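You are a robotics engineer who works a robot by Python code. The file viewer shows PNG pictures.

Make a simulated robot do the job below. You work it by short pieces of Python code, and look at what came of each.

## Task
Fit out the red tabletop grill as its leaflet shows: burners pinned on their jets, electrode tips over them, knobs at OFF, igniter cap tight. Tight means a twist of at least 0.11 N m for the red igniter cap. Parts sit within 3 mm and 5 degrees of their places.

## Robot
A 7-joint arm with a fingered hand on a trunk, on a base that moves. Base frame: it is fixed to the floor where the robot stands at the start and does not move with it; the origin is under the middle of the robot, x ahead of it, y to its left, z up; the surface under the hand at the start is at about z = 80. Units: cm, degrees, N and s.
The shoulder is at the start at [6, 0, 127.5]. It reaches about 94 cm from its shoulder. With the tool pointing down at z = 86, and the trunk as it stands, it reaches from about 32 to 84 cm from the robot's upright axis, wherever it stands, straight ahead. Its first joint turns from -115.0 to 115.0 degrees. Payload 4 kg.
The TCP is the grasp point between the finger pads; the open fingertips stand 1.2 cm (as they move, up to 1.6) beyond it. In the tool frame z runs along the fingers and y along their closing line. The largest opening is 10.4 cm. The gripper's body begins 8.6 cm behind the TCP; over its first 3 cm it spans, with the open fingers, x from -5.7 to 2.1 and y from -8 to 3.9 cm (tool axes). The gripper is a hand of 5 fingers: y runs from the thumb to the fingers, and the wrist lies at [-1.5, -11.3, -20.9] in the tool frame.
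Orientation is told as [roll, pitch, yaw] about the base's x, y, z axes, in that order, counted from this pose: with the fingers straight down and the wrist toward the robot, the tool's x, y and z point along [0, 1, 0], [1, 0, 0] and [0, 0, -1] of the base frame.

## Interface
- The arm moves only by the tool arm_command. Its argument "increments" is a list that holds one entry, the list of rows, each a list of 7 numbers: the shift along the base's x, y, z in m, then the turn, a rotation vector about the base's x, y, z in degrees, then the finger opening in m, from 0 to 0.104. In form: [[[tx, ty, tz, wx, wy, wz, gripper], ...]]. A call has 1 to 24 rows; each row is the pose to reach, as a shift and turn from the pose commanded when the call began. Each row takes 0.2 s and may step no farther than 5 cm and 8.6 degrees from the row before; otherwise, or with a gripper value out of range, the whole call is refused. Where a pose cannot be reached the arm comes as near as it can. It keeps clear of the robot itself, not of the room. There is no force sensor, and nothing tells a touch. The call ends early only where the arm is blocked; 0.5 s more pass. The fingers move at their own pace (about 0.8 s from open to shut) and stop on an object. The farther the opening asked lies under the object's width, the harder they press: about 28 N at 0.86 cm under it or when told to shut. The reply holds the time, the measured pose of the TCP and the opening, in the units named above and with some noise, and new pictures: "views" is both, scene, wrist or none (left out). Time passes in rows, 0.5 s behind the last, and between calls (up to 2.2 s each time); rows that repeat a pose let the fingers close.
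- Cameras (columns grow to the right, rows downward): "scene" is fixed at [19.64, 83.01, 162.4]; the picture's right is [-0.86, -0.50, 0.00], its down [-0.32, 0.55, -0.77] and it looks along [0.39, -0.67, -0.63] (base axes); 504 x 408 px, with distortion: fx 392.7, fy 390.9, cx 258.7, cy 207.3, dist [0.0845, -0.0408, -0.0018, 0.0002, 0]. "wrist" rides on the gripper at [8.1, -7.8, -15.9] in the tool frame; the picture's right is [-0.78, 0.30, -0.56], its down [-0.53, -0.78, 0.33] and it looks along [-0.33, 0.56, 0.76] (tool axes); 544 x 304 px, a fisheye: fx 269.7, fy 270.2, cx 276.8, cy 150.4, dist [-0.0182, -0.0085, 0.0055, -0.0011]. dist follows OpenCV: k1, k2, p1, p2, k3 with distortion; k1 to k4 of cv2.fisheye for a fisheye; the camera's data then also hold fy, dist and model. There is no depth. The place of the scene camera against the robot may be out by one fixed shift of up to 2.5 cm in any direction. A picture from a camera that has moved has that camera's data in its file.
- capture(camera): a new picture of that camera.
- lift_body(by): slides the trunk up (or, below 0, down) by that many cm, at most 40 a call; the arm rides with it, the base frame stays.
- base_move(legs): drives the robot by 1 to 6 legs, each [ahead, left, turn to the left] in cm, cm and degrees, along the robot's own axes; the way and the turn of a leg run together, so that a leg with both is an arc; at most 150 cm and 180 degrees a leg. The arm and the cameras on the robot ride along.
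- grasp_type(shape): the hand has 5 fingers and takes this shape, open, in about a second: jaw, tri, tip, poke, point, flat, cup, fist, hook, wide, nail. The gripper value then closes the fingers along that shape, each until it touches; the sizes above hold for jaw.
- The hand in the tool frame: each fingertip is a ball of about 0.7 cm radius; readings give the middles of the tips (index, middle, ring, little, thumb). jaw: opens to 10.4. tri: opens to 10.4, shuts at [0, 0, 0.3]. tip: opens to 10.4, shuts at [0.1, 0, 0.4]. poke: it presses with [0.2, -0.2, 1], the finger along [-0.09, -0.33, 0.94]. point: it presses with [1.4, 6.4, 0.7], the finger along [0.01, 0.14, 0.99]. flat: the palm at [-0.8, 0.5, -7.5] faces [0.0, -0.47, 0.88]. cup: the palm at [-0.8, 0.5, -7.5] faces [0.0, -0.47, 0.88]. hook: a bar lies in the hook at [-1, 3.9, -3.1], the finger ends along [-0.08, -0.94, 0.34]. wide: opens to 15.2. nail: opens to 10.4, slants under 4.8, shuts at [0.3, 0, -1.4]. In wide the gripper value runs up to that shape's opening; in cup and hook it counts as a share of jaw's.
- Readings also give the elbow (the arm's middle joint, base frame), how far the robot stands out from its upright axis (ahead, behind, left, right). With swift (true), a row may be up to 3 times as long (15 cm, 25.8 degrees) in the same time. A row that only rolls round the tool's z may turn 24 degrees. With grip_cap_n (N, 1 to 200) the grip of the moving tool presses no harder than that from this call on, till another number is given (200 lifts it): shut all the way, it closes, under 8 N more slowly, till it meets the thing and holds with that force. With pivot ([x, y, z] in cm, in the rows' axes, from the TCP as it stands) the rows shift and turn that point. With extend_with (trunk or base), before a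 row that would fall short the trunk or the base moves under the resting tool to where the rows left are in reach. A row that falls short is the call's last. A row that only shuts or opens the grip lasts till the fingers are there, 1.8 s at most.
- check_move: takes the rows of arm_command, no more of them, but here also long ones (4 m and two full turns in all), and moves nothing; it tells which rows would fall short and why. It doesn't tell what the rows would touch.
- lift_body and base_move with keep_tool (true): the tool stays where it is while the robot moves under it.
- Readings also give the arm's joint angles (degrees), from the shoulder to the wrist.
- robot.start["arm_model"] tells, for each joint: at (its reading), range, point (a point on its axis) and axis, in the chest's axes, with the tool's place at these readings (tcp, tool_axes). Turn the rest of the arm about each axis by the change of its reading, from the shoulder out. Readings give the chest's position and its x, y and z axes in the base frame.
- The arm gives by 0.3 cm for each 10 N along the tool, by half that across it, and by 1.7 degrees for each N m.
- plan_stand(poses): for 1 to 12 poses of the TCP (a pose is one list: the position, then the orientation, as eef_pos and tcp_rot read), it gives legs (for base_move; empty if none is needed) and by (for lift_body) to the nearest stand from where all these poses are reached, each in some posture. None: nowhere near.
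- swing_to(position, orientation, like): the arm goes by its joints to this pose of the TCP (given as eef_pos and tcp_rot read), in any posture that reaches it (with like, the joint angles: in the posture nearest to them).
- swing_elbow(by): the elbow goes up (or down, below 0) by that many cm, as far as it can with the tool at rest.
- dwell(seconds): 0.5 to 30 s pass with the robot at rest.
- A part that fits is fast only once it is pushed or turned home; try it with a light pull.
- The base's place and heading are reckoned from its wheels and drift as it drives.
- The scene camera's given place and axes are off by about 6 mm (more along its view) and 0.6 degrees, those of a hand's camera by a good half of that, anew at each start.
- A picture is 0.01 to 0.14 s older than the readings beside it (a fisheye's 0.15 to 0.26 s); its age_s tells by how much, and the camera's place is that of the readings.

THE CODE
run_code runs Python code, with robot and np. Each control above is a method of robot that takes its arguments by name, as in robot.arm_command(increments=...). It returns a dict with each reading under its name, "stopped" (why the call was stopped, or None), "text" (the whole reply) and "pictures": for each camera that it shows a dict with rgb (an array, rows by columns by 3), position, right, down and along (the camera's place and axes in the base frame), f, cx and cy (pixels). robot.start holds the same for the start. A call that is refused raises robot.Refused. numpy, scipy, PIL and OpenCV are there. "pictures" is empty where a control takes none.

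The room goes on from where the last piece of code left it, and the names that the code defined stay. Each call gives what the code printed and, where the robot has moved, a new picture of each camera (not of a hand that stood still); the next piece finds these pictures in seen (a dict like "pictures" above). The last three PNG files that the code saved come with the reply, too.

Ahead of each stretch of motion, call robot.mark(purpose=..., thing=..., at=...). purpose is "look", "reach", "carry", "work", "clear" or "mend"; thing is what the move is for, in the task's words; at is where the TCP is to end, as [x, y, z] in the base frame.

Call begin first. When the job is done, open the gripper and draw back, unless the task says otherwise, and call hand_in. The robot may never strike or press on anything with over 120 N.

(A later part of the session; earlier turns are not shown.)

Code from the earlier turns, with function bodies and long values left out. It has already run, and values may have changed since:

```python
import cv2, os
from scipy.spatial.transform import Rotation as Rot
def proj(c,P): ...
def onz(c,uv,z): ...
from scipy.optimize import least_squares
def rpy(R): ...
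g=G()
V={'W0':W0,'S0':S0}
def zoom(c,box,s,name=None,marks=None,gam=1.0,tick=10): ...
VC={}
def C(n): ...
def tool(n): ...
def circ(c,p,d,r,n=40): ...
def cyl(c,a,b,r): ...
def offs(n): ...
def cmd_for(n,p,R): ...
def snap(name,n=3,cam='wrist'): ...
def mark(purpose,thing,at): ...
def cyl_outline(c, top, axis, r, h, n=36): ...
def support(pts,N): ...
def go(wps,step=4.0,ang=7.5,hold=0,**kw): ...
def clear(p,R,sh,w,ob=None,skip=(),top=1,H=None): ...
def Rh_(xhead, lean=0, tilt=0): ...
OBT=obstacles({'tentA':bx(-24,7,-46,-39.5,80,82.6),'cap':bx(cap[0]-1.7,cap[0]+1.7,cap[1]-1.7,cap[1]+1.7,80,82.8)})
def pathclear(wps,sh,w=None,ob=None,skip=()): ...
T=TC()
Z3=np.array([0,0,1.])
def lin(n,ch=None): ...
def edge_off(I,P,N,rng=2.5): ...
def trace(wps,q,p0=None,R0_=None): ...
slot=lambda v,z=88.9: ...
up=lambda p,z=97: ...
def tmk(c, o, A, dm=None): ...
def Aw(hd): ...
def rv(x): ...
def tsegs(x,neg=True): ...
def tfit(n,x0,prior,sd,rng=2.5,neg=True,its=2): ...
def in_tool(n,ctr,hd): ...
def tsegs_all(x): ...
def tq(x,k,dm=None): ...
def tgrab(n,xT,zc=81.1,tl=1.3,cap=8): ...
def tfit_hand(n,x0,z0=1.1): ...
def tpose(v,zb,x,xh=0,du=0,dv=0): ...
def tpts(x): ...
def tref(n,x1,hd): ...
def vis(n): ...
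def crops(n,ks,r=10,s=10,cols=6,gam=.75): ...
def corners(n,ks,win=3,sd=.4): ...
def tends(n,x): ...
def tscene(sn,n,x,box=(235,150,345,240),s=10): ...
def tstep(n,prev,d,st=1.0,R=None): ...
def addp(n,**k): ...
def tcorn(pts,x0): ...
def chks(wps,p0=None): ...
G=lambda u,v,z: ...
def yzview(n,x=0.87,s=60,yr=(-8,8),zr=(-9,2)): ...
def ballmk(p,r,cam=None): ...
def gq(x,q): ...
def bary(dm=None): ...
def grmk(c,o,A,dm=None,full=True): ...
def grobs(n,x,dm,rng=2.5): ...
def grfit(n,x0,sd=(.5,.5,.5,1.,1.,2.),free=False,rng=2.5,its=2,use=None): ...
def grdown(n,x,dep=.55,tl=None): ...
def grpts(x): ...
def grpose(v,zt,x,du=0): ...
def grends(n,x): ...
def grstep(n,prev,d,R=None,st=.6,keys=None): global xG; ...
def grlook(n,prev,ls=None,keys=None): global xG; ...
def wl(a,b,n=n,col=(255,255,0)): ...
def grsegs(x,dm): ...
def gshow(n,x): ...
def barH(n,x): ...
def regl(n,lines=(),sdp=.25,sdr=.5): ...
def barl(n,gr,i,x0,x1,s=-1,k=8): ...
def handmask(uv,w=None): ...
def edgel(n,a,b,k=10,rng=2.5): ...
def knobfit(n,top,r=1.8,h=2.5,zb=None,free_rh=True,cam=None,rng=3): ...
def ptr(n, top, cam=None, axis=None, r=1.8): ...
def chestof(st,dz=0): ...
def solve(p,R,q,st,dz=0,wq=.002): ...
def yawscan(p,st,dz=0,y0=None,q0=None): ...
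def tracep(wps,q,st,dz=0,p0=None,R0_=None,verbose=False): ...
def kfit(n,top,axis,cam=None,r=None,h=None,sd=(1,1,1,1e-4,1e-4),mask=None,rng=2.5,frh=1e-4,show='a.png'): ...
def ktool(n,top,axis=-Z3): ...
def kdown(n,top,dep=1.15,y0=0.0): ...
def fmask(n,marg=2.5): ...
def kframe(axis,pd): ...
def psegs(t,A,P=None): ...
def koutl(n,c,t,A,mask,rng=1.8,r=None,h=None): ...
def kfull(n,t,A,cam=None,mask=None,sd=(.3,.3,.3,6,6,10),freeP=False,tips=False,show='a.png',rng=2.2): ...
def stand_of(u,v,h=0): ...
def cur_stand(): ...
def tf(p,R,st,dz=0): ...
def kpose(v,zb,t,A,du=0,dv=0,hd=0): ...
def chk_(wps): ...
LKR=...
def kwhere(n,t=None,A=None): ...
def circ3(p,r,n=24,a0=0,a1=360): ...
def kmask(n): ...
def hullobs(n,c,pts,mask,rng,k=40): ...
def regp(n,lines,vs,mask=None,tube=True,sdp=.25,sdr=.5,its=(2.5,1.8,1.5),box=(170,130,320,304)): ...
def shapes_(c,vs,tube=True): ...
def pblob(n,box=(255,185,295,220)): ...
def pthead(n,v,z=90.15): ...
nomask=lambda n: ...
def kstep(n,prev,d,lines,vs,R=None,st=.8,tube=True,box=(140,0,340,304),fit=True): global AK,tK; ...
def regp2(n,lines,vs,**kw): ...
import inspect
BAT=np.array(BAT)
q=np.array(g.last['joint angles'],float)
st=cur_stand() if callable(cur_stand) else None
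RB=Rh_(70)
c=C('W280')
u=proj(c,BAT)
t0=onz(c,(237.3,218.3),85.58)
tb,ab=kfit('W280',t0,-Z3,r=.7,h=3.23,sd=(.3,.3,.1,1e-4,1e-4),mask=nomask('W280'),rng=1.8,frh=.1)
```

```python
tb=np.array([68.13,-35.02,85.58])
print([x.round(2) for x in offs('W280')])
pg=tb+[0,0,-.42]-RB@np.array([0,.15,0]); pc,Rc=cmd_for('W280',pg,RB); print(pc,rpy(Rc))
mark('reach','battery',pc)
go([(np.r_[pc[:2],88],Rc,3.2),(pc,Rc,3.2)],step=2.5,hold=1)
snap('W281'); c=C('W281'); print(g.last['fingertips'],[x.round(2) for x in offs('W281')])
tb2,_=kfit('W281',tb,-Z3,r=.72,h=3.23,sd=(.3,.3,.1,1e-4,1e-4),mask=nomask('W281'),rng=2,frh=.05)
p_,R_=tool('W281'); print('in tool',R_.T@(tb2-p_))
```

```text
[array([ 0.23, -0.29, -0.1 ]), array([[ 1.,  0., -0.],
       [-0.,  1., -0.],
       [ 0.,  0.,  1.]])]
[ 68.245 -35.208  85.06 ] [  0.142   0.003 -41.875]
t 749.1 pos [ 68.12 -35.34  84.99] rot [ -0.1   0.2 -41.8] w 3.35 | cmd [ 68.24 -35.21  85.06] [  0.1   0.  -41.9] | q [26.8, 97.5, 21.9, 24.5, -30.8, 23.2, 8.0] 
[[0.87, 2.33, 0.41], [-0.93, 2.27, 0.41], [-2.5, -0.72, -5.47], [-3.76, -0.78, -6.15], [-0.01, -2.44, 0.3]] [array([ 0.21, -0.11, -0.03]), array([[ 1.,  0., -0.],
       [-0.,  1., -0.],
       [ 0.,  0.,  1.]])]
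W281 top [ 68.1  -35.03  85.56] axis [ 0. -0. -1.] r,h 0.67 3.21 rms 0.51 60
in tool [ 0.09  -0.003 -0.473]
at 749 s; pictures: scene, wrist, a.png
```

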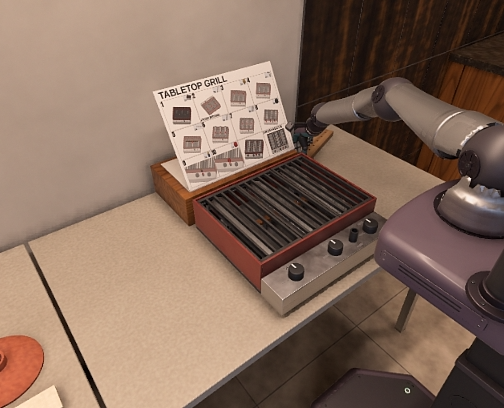

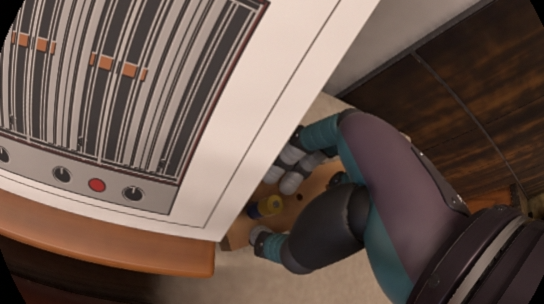

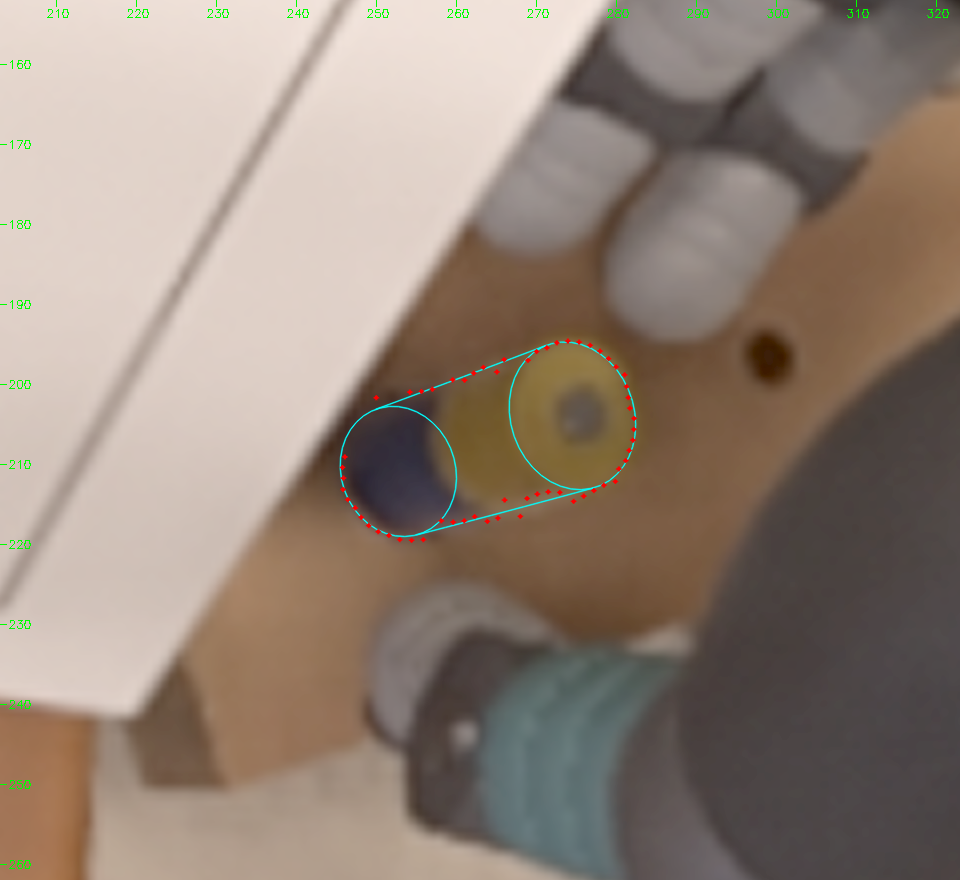

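```python
pc=g.p+g.R@np.array([.1,-.08,0])
go([(pc,None,2.6),(pc,None,0.)],hold=3,grip_cap_n=10)
snap('W282'); c=C('W282'); print(g.last['fingertips'],[x.round(2) for x in offs('W282')])
tb2,_=kfit('W282',tb2,-Z3,r=.7,h=3.23,sd=(.3,.3,.1,1e-4,1e-4),mask=nomask('W282'),rng=2,frh=.02)
p_,R_=tool('W282'); print('in tool',R_.T@(tb2-p_))
```

```text
t 751.5 pos [ 68.15 -35.12  84.86] rot [  0.    0.1 -41.8] w 0.57 | cmd [ 68.25 -35.08  85.06] [  0.1   0.  -41.9] | q [26.8, 97.3, 21.6, 25.0, -30.9, 22.8, 8.5] 
[[0.76, 0.52, 0.39], [-1.02, 0.85, 0.39], [-2.54, -0.74, -6.33], [-3.72, -0.74, -6.77], [0.02, -1.41, 0.32]] [array([ 0.17, -0.05,  0.06]), array([[ 1.,  0., -0.],
       [-0.,  1., -0.],
       [ 0.,  0.,  1.]])]
W282 top [ 68.06 -35.15  85.56] axis [ 0. -0. -1.] r,h 0.7 3.23 rms 0.44 16
in tool [-0.099  0.063 -0.565]
at 752 s; pictures: scene, wrist, a.png
```

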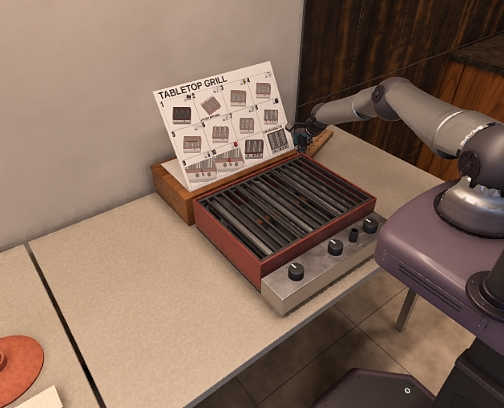

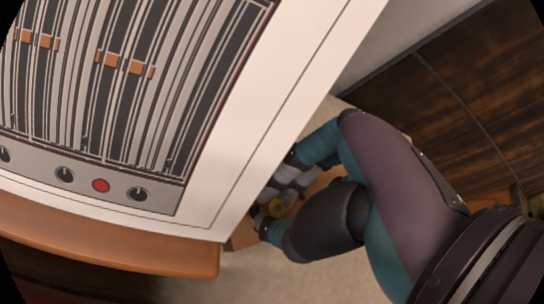

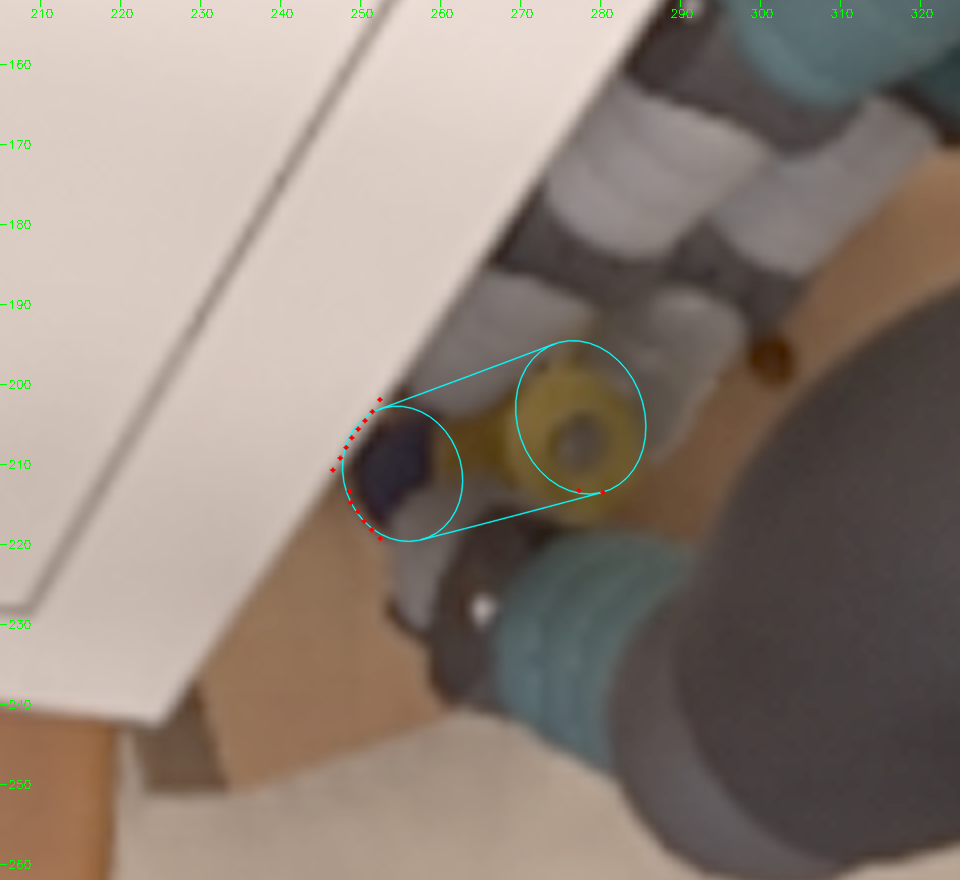

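```python
mark('carry','battery',G(-20.71,-6.985,92.5))
p0=g.p.copy()
go([(p0+[0,0,2.4],None,0.,.8),(p0+[0,0,8],None,0.,2.8)],hold=1)
snap('W283'); print(g.last['fingertips'])
zoom(V['W283'],(220,160,320,260),10,'a.png',gam=.6)
```

```text
t 753.6 pos [ 68.15 -35.11  93.06] rot [  0.    0.2 -41.8] w 0.65 | cmd [ 68.25 -35.08  93.06] [  0.1   0.  -41.9] | q [28.9, 84.5, 21.3, 38.3, -34.2, 23.5, 13.9] 
[[0.94, 0.5, 0.26], [-1.02, 0.85, 0.39], [-2.49, -0.38, -6.55], [-3.68, -0.55, -7.03], [-0.06, -1.29, 0.19]]
at 754 s; pictures: scene, wrist, a.png
```

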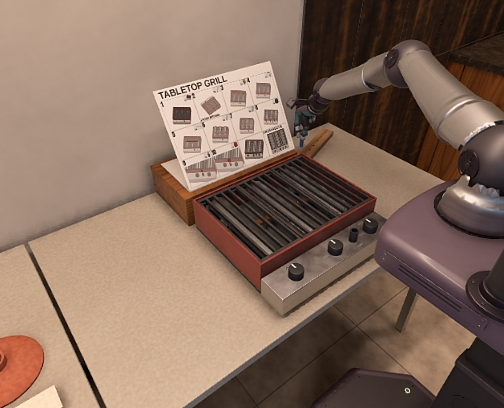

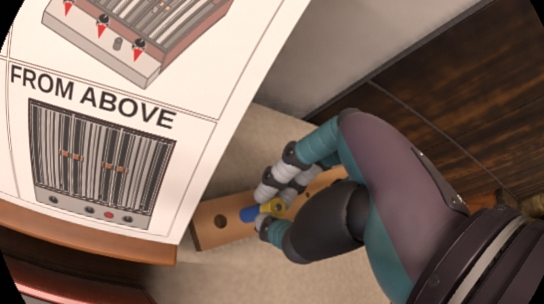

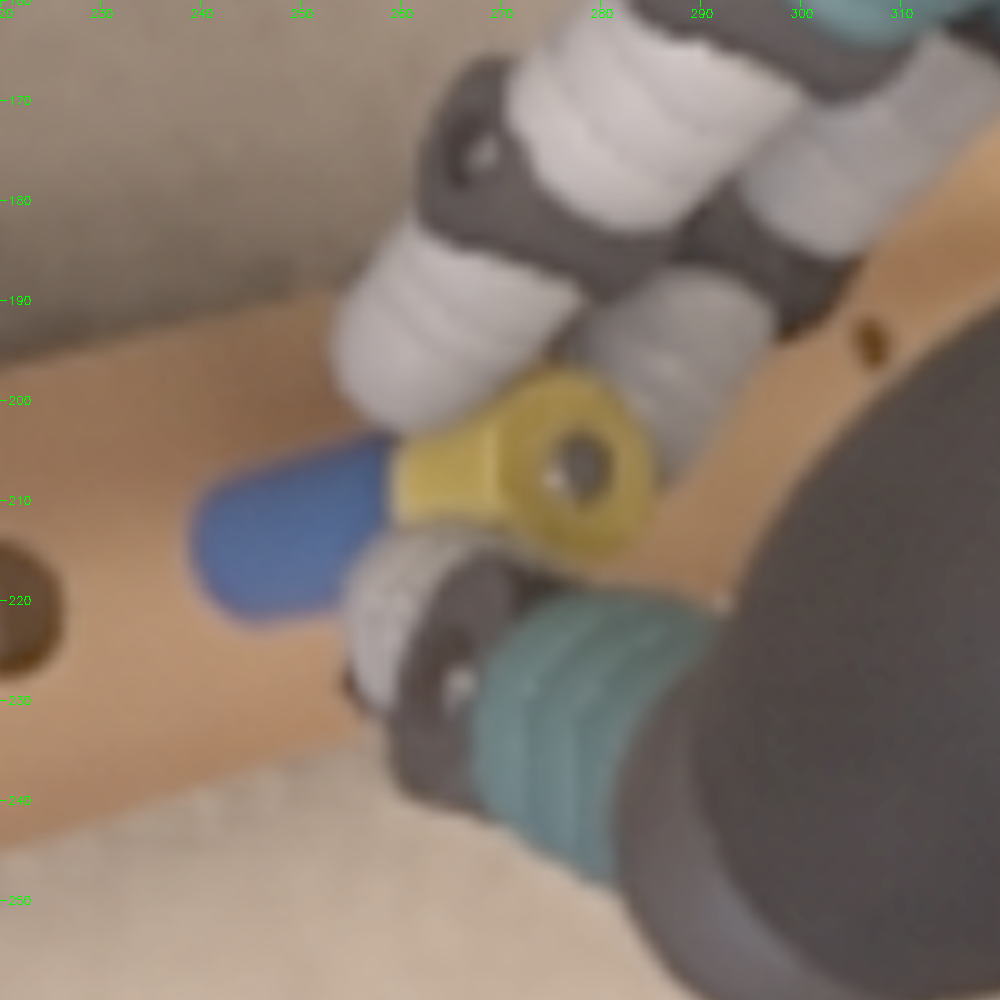

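```python
def chroma(n):
    a=V[n]['rgb'].astype(float)+3; s=a.sum(2,keepdims=True); return np.dstack([a/s*3, s/765*.8])[...,[0,2,3]]
def ringobs(I,c,p,ax,r,mask,rng,k=40,near=False):
    P=circ(c,p,ax,r,k+1)[:-1]; tg=np.roll(P,-1,0)-np.roll(P,1,0); N=np.c_[tg[:,1],-tg[:,0]]; N/=np.linalg.norm(N,axis=1)[:,None]; N*=np.sign(((P-P.mean(0))*N).sum(1))[:,None]
    d=proj(c,p+ax)-proj(c,p); d/=np.linalg.norm(d); kk=mask(P)
    if near: kk&=(N@d>.35)
    P,N=P[kk],N[kk]
    if not len(P): return P,N
    off,_=edge_off(I,P,N,rng); ok=~np.isnan(off); return (P+off[:,None]*N)[ok],N[ok]
def sideobs(I,c,t,ax,r,s0,s1,mask,rng,k=14):
    E=[];NN=[]
    for s in np.linspace(s0,s1,k):
        p=t+ax*s; e=np.cross(ax,p-c['position']); e/=np.linalg.norm(e)
        for sg in(1,-1):
            a=proj(c,p+sg*r*e); d=proj(c,p+sg*r*e+.01*ax)-a; d/=np.linalg.norm(d); n_=np.array([-d[1],d[0]]); n_*=np.sign(n_@(a-proj(c,p))); E.append(a); NN.append(n_)
    P,N=np.array(E),np.array(NN); kk=mask(P); P,N=P[kk],N[kk]
    if not len(P): return P,N
    off,_=edge_off(I,P,N,rng); ok=~np.isnan(off); return (P+off[:,None]*N)[ok],N[ok]
def bfit(n,c,t,ax,dims,sd,sdd,mask,rng=1.8,tips=None,show='a.png',bot=True):
    I=chroma(n); t=np.array(t,float); ax=np.array(ax,float); e1=np.cross([0,1,0],ax); e1/=np.linalg.norm(e1); e2=np.cross(ax,e1); S=np.r_[sd,sdd]; x=np.zeros(len(S))
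    def pose(x):
        a=ax+e1*x[3]+e2*x[4]; return t+x[:3],a/np.linalg.norm(a),np.array(dims)+x[5:]
    for it in range(4):
        t_,a_,(r,hb,h)=pose(x); rg=rng if it<2 else 1.5
        ob=[ringobs(I,c,t_,a_,r,mask,rg),ringobs(I,c,t_+a_*hb,a_,r,mask,rg,near=True),ringobs(I,c,t_+a_*h,a_,r,mask,rg,near=True) if bot else (np.zeros((0,2)),)*2,sideobs(I,c,t_,a_,r,.2,h-.1,mask,rg)]
        def f(x):
            t_,a_,(r,hb,h)=pose(x); sh=[circ(c,t_,a_,r,72),circ(c,t_+a_*hb,a_,r,72),circ(c,t_+a_*h,a_,r,72)]; sh.append(np.vstack([sh[0],sh[2]]))
            o=[(support(s_,N)-(E*N).sum(1))/.35 for s_,(E,N) in zip(sh,ob) if len(E)]+[x/S]
            if tips is not None:
                d=tips-t_; d-=np.outer(d@a_,a_); rr=np.linalg.norm(d,axis=1); o.append((rr-rr.mean())/.06)
            return np.concatenate(o)
        rr=least_squares(f,x,loss='soft_l1',x_scale=np.minimum(S,1)); x=rr.x
    t_,a_,(r,hb,h)=pose(x); print(n,'top',t_.round(2),'axis',a_.round(3),'bot',(t_+a_*h).round(2),'r,hb,h',np.round([r,hb,h],3),'rms',np.sqrt((rr.fun**2).mean()).round(2),[len(o[0]) for o in ob])
    if show:
        u=proj(c,t_+a_*h/2); zoom(V[n],(u[0]-40,u[1]-35,u[0]+40,u[1]+35),12,show,gam=.6,marks=cyl(c,t_,t_+a_*h,r)+[circ(c,t_+a_*hb,a_,r)]+[(q_,(255,0,0)) for q_ in np.vstack([o[0] for o in ob])])
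    return t_,a_,(r,hb,h)
allm=lambda P:np.ones(len(P),bool)
bfit('W280',C('W280'),[68.12,-35,85.57],-Z3,(.7,1.6,3.22),(.2,.2,.01,1e-4,1e-4),(.1,.3,.2),allm,show='a.png')
bfit('W281',C('W281'),[68.1,-35.03,85.57],-Z3,(.7,1.6,3.22),(.2,.2,.01,1e-4,1e-4),(.1,.3,.2),allm,show='b.png')
def inpoly(P,poly,m=0): return np.array([cv2.pointPolygonTest(np.array(poly,np.float32),(float(a),float(b)),True)>-m for a,b in P],bool)
bmask=lambda P:~inpoly(P,[(252,185),(280,185),(272,197),(263,204),(254,202)],1.5)&~inpoly(P,[(253,222),(256,215),(263,212),(272,214),(272,240),(253,240)],1.5)
tB,aB,dB=bfit('W283',T,[-.2,-.15,-.56],[0,0,1],(.7,1.6,5),(.3,.3,.05,.1,.1),(.02,.05,.05),bmask,rng=2.2,show='c.png',tips=np.array(V['W283']['rd']['fingertips'])[[0,1,4]])
```

```text
W280 top [ 68.13 -35.03  85.57] axis [ 0. -0. -1.] bot [ 68.13 -35.03  82.68] r,hb,h [0.694 1.539 2.889] rms 1.04 [40, 10, 15, 22]
W281 top [ 68.1  -35.07  85.57] axis [ 0. -0. -1.] bot [ 68.1  -35.07  81.88] r,hb,h [0.694 1.494 3.685] rms 1.53 [34, 11, 8, 18]
W283 top [-0.18 -0.1  -0.55] axis [-0.006  0.035  0.999] bot [-0.21  0.08  4.43] r,hb,h [0.681 1.6   4.977] rms 0.99 [32, 5, 16, 9]
at 754 s; pictures: a.png, b.png, c.png
```

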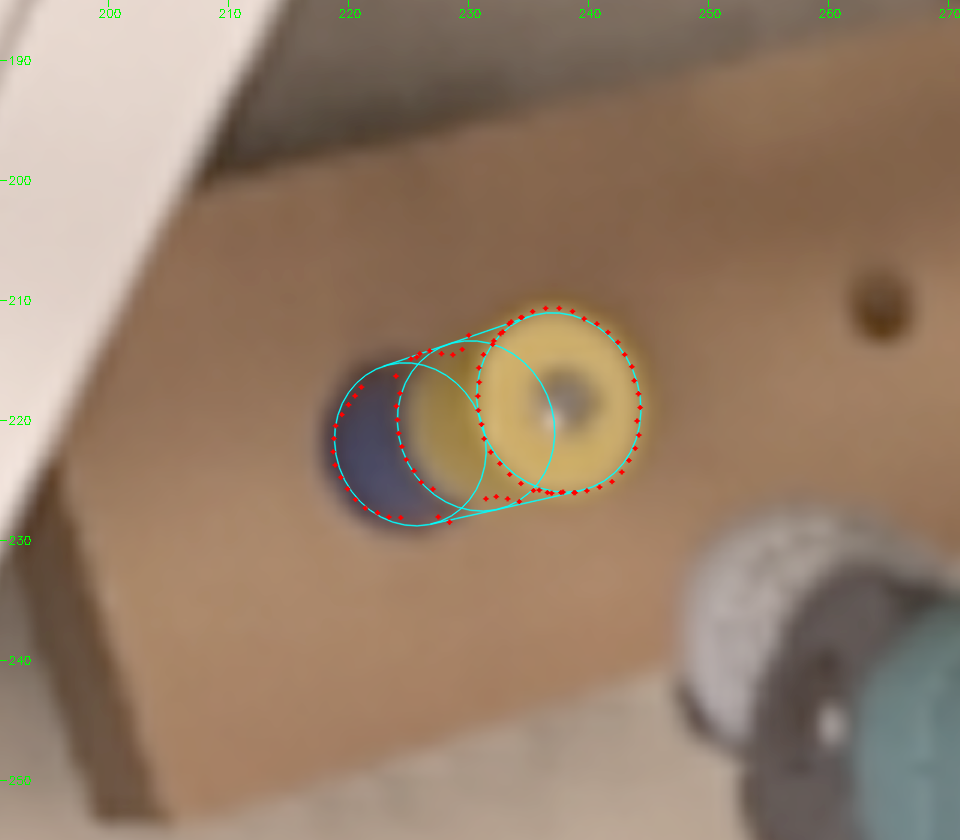

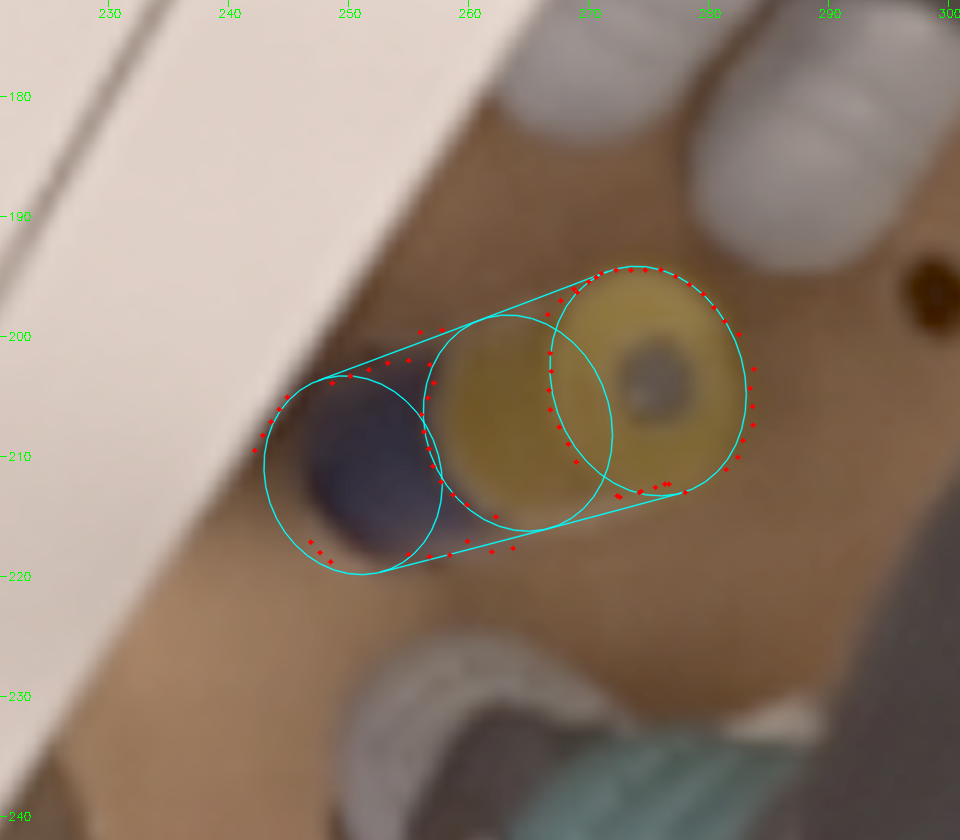

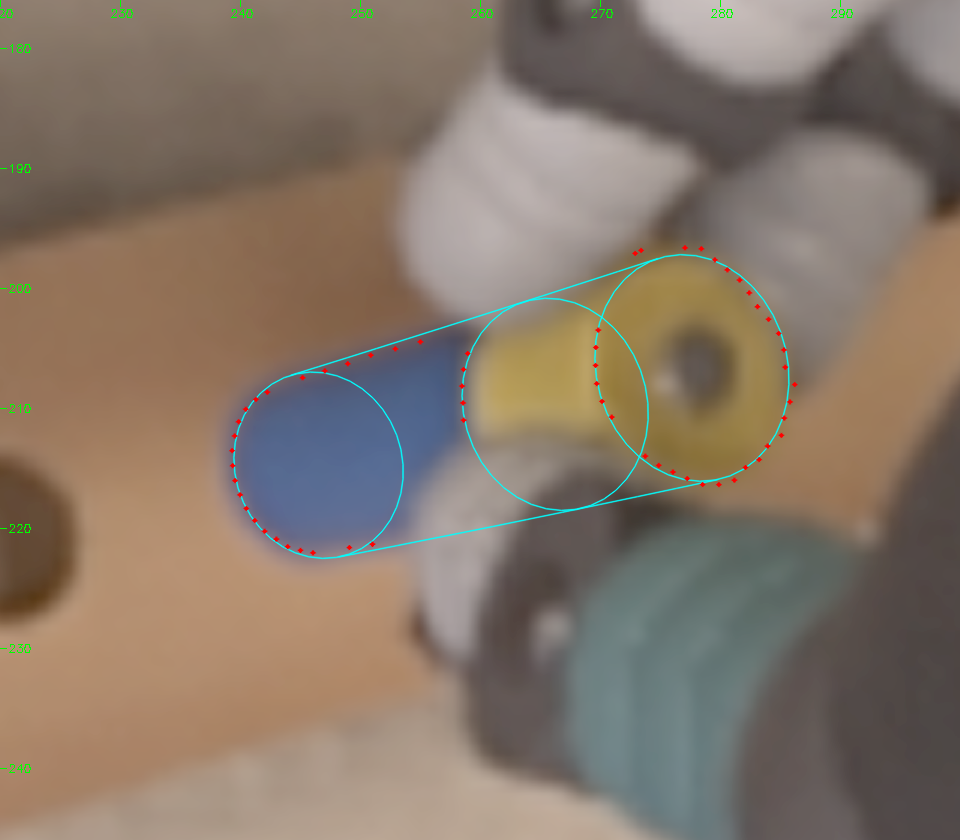

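```python
TUBE=G(-20.71,-6.985,91.11); print(TUBE)
def bpose(xh,zb,tB,aB,hB=5.0):
    R=Rh_(xh); a=R@aB; ax=np.cross(a,-Z3); R=Rot.from_rotvec(ax).as_matrix()@R
    return TUBE+zb*Z3-R@(tB+aB*hB),R
pH,RH=bpose(-5,1.3,tB,aB); print(pH,rpy(RH))
off0=np.array([-.25,-.3,.05])
wps=[(G(19,-28,98.5),Rh_(68),0.),(G(5,-20,100.5),Rh_(45),0.),(G(-16,-9,100),Rh_(5),0.),(pH+off0+[0,0,1.5],RH,0.),(pH+off0,RH,0.)]
q=np.array(g.last['joint angles'],float)
pathclear(wps,'tri',1); tracep(wps,q,st); print(chk_(wps))
```

```text
[35.067  1.851 91.11 ]
[35.193  1.699 96.86 ] [   0.344    2.02  -116.825]
min clear 4.34 ('index', 'block') row 0 of 31
end q [-54  59 -43 131  17  18 100] margin 20.0 err 0.0 max dq 11.0 rows 17
every row is in reach
at 754 s; pictures: scene, wrist
```

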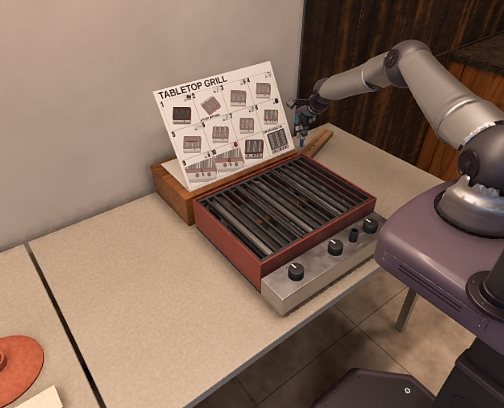

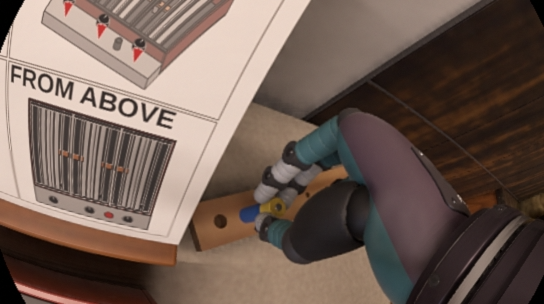

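```python
snap('S284',8,'scene')
mark('carry','battery',pH)
go(wps,hold=1)
snap('W285'); snap('S285',8,'scene'); print(g.last['fingertips'])
vis('W285'); c=C('W285')
zoom(V['W285'],(170,130,320,290),7,'a.png',gam=.7,marks=[circ(c,TUBE,Z3,.775),circ(c,TUBE,Z3,1.135)])
zoom(V['S285'],(325,200,385,260),16,'b.png',gam=.7)
```

```text
t 758.0 pos [34.65  1.41 96.9 ] rot [   0.3    2.1 -116.8] w 0.59 | cmd [34.94  1.4  96.91] [   0.3    2.  -116.8] | q [-53.5, 58.0, -42.6, 131.9, 15.2, 16.8, 102.0] 
[[0.85, 0.62, 0.39], [-0.81, 0.74, 0.39], [-2.49, -0.38, -6.55], [-3.68, -0.55, -7.03], [-0.16, -1.36, 0.17]]
sockM [126. 217.]; stemM [202.1 286.8]; fMl [ 87.2 253.4]; fMr [ 98.9 222.9]; padR [28.2 53. ]; sockR [178.  111.1]; stemR [245.8 157.6]; fRl [142.7 132.8]; rRl [39.7 69.6]; fRr [156.5 109.1]; rRr [56.6 49.8]; pegR [ 34.  116.2]; rimFR [246.4  69.2]; flBR [42.  12.8]; panFR [282.6 124.8]; panBR [227.9  91.2]; tube [233.5 216.7]; gFM2 [156.1 214.8]; gFM3 [166.3 190.4]; gFR0 [169.9 182. ]; gFR1 [180.2 159.4]; gFR2 [215.7  88.8]; gFR3 [223.7  74.3];
at 758 s; pictures: scene, wrist, a.png, b.png
```

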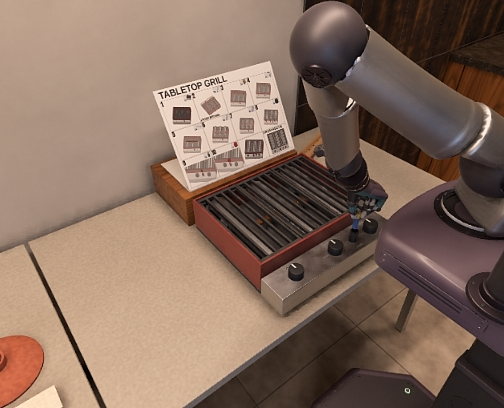

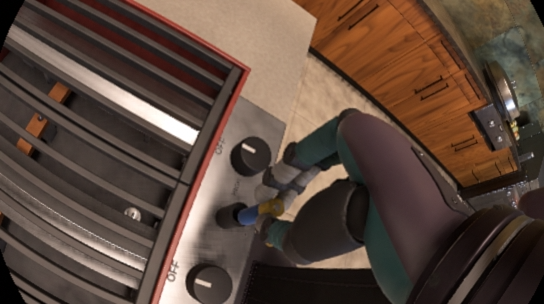

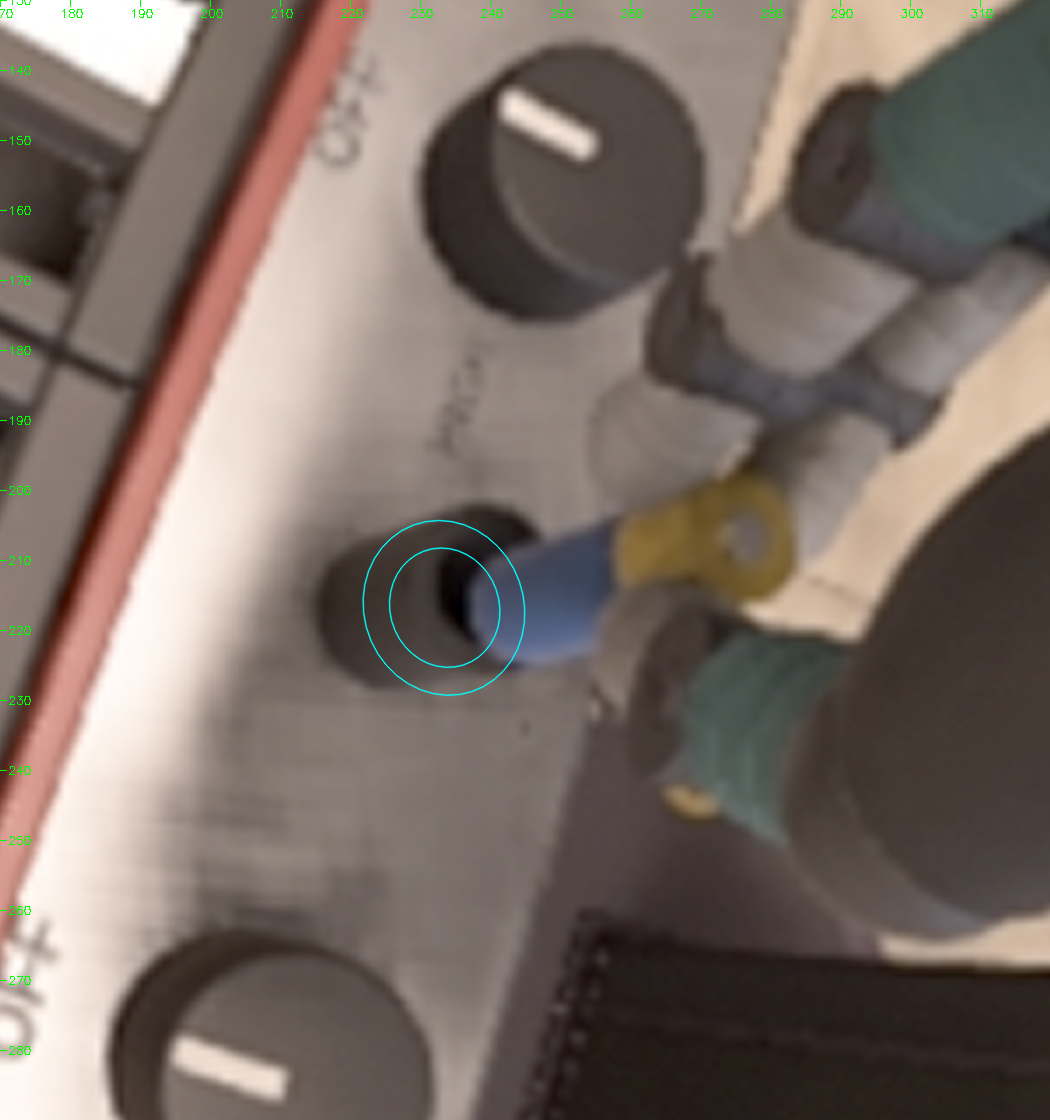

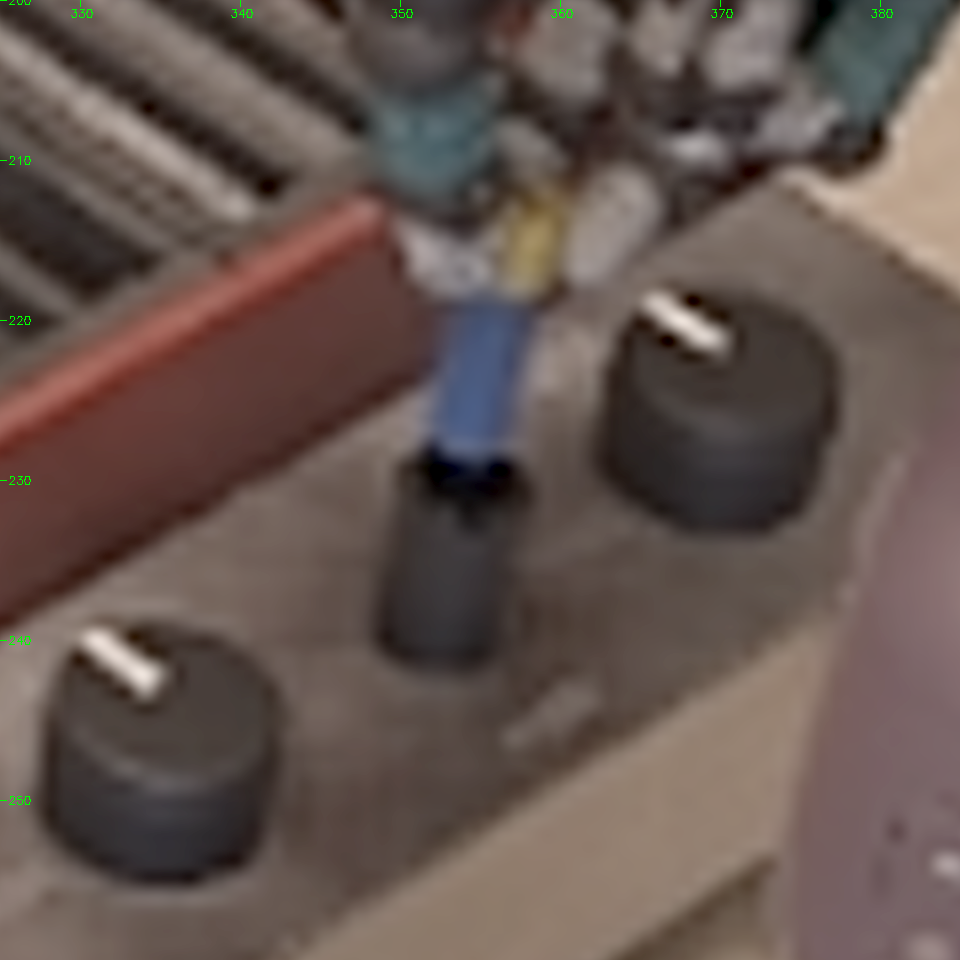

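```python
zoom(V['W285'],(225,50,305,140),11,'a.png',gam=.8)
zoom(V['W285'],(208,192,268,242),18,'c.png',gam=.45)
zoom(V['S284'],(340,215,370,250),28,'b.png',gam=.6,tick=5)
```

```text
at 758 s; pictures: a.png, c.png, b.png
```

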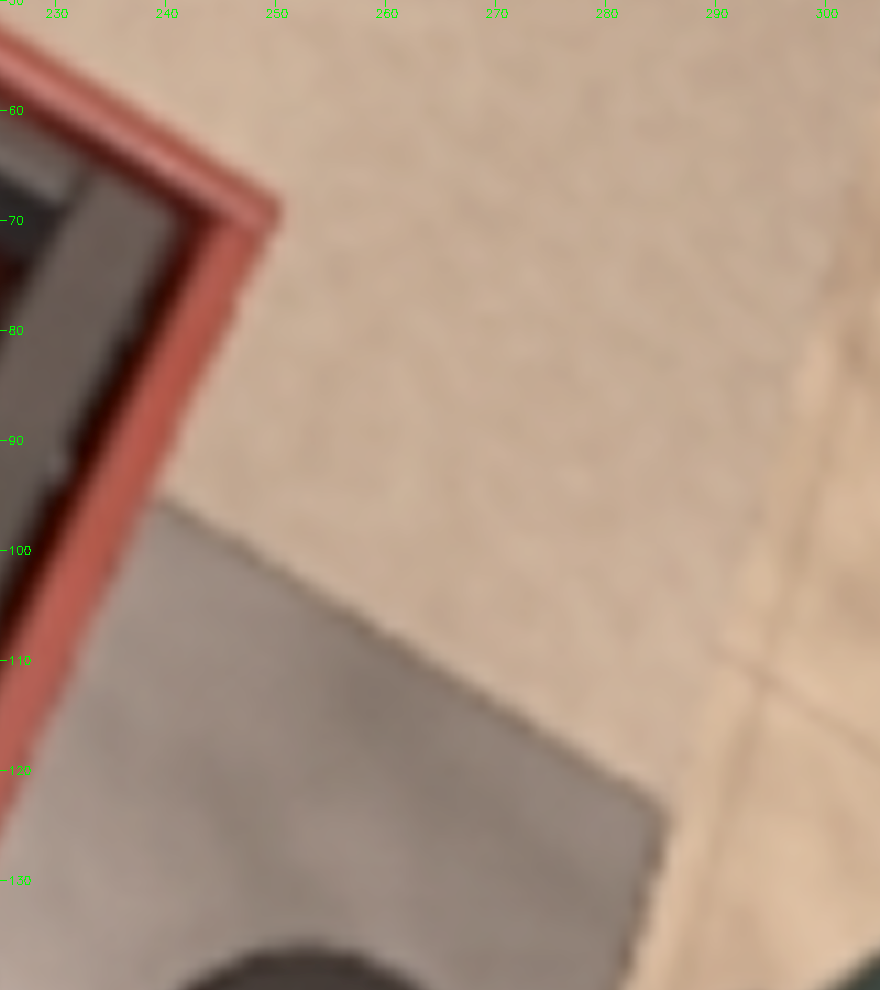

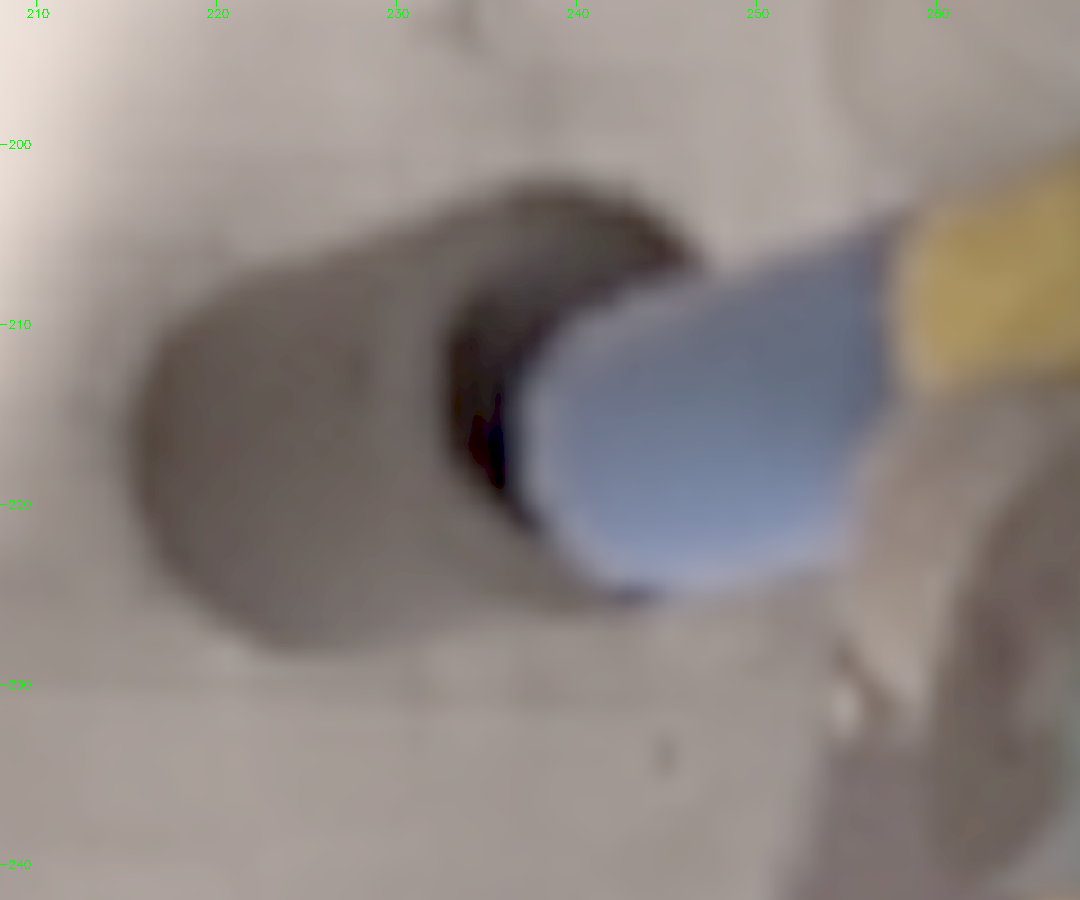

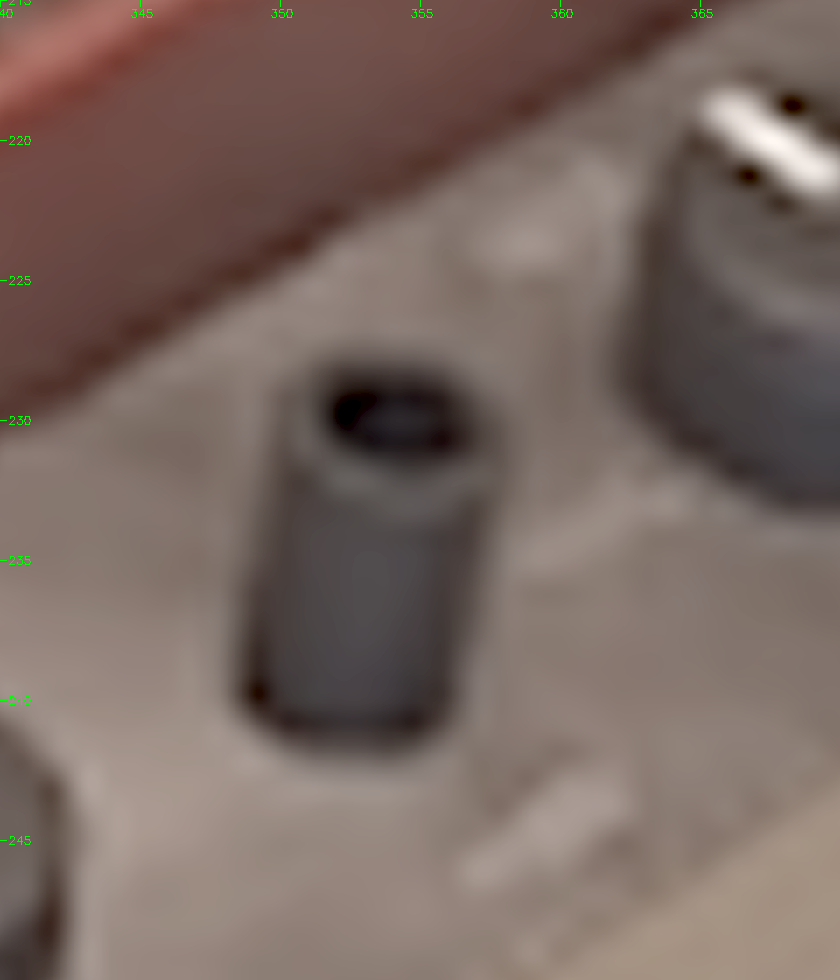

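```python
addp('W285',rimFR=(250.8,68.3,.5),panFR=(286.1,123.3,.5),tube=(239.8,214.0,1.0))
tB,aB,dB=bfit('W285',T,tB,aB,(.69,1.55,5),(.3,.3,.05,.1,.1),(.02,.05,.05),bmask,rng=2.2,show='c.png',tips=np.array(V['W285']['rd']['fingertips'])[[0,1,4]])
def batm(n,t,a,m=2):
    h_=cv2.convexHull(cyl_outline(T,t,a,.7,5).astype(np.float32))[:,0]; nm_=nomask(n)
    return lambda P:nm_(P)&~inpoly(P,h_,m)
LB=[LKR[0],(G(-16.05,-20,92.5),G(-16.05,4,92.5),20),(G(-24.33,-20.5,87.58),G(-24.33,3,87.58),20),LKR[3]]
regp('W285',LB,[],mask=batm('W285',tB,aB),its=(1.8,1.5),box=(170,60,320,290))
p_,R_=tool('W285'); print('bot',(p_+R_@(tB+5*aB)-TUBE).round(2),'axis',(R_@aB).round(3))
```

```text
W285 top [-0.05 -0.15 -0.54] axis [ 0.02  -0.021  1.   ] bot [ 0.05 -0.26  4.47] r,hb,h [0.675 1.486 5.009] rms 0.94 [30, 6, 16, 4]
Traceback (most recent call last):
  File "code441", line 7, in <module>
    regp('W285',LB,[],mask=batm('W285',tB,aB),its=(1.8,1.5),box=(170,60,320,290))
    ~~~~^^^^^^^^^^^^^^^^^^^^^^^^^^^^^^^^^^^^^^^^^^^^^^^^^^^^^^^^^^^^^^^^^^^^^^^^^
  File "code399", line 23, in regp
    VC[n]=least_squares(lambda x:np.r_[(pe(corr(base,x))/S).ravel(),x/([sdp]*3+[sdr]*3)],VC[n]).x
                                                                                         ~~^^^
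KeyError: 'W285'
at 758 s; pictures: c.png
```

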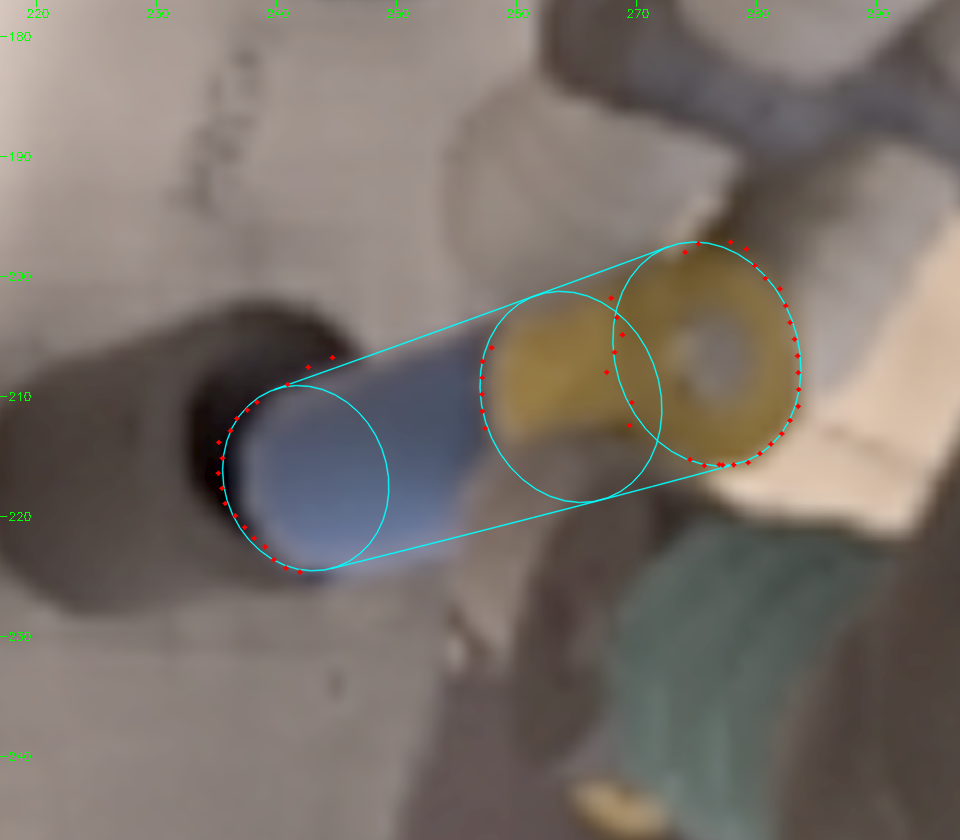

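```python
chroma=lambda n:lin(n)
snap('W286'); print(V['W286']['rd']['fingertips'])
for n in('W285','W286'):
    tB,aB,dB=bfit(n,T,tB,aB,(.69,1.5,5),(.3,.3,.05,.1,.1),(.02,.03,.05),bmask,rng=2.,show='c.png',tips=np.array(V[n]['rd']['fingertips'])[[0,1,4]])
VC['W285']=np.zeros(6)
regp('W285',LB,[],mask=batm('W285',tB,aB),its=(1.8,1.5),box=(170,60,320,290))
p_,R_=tool('W285'); print('bot',(p_+R_@(tB+5*aB)-TUBE).round(2),'axis',(R_@aB).round(3))
```

```text
[[0.85, 0.62, 0.39], [-0.81, 0.74, 0.39], [-2.49, -0.38, -6.55], [-3.68, -0.55, -7.03], [-0.16, -1.36, 0.17]]
W285 top [-0.08 -0.19 -0.54] axis [-0.011  0.002  1.   ] bot [-0.14 -0.18  4.46] r,hb,h [0.69  1.444 5.006] rms 0.97 [30, 6, 16, 11]
W286 top [-0.08 -0.19 -0.54] axis [-0.012  0.004  1.   ] bot [-0.14 -0.18  4.47] r,hb,h [0.689 1.438 5.012] rms 1.01 [32, 6, 16, 11]
W285 reg [-0.49 -0.05 -0.45 -0.46  0.05 -0.02] [[0.3, 0.3], [-0.1, 0.1], [-0.4, 0.1]] [(11, -0.1, 0.2), (18, -0.1, 0.2), (2, 0.2, 0.0), (5, -0.1, 0.1), (17, 0.0, 0.2), (27, -0.2, 0.3)] offs [-0.25 -0.46 -0.05] [-0.49 -0.15  0.13]
bot [0.17 0.4  1.4 ] axis [ 0.007  0.039 -0.999]
at 758 s; pictures: c.png, b.png
```

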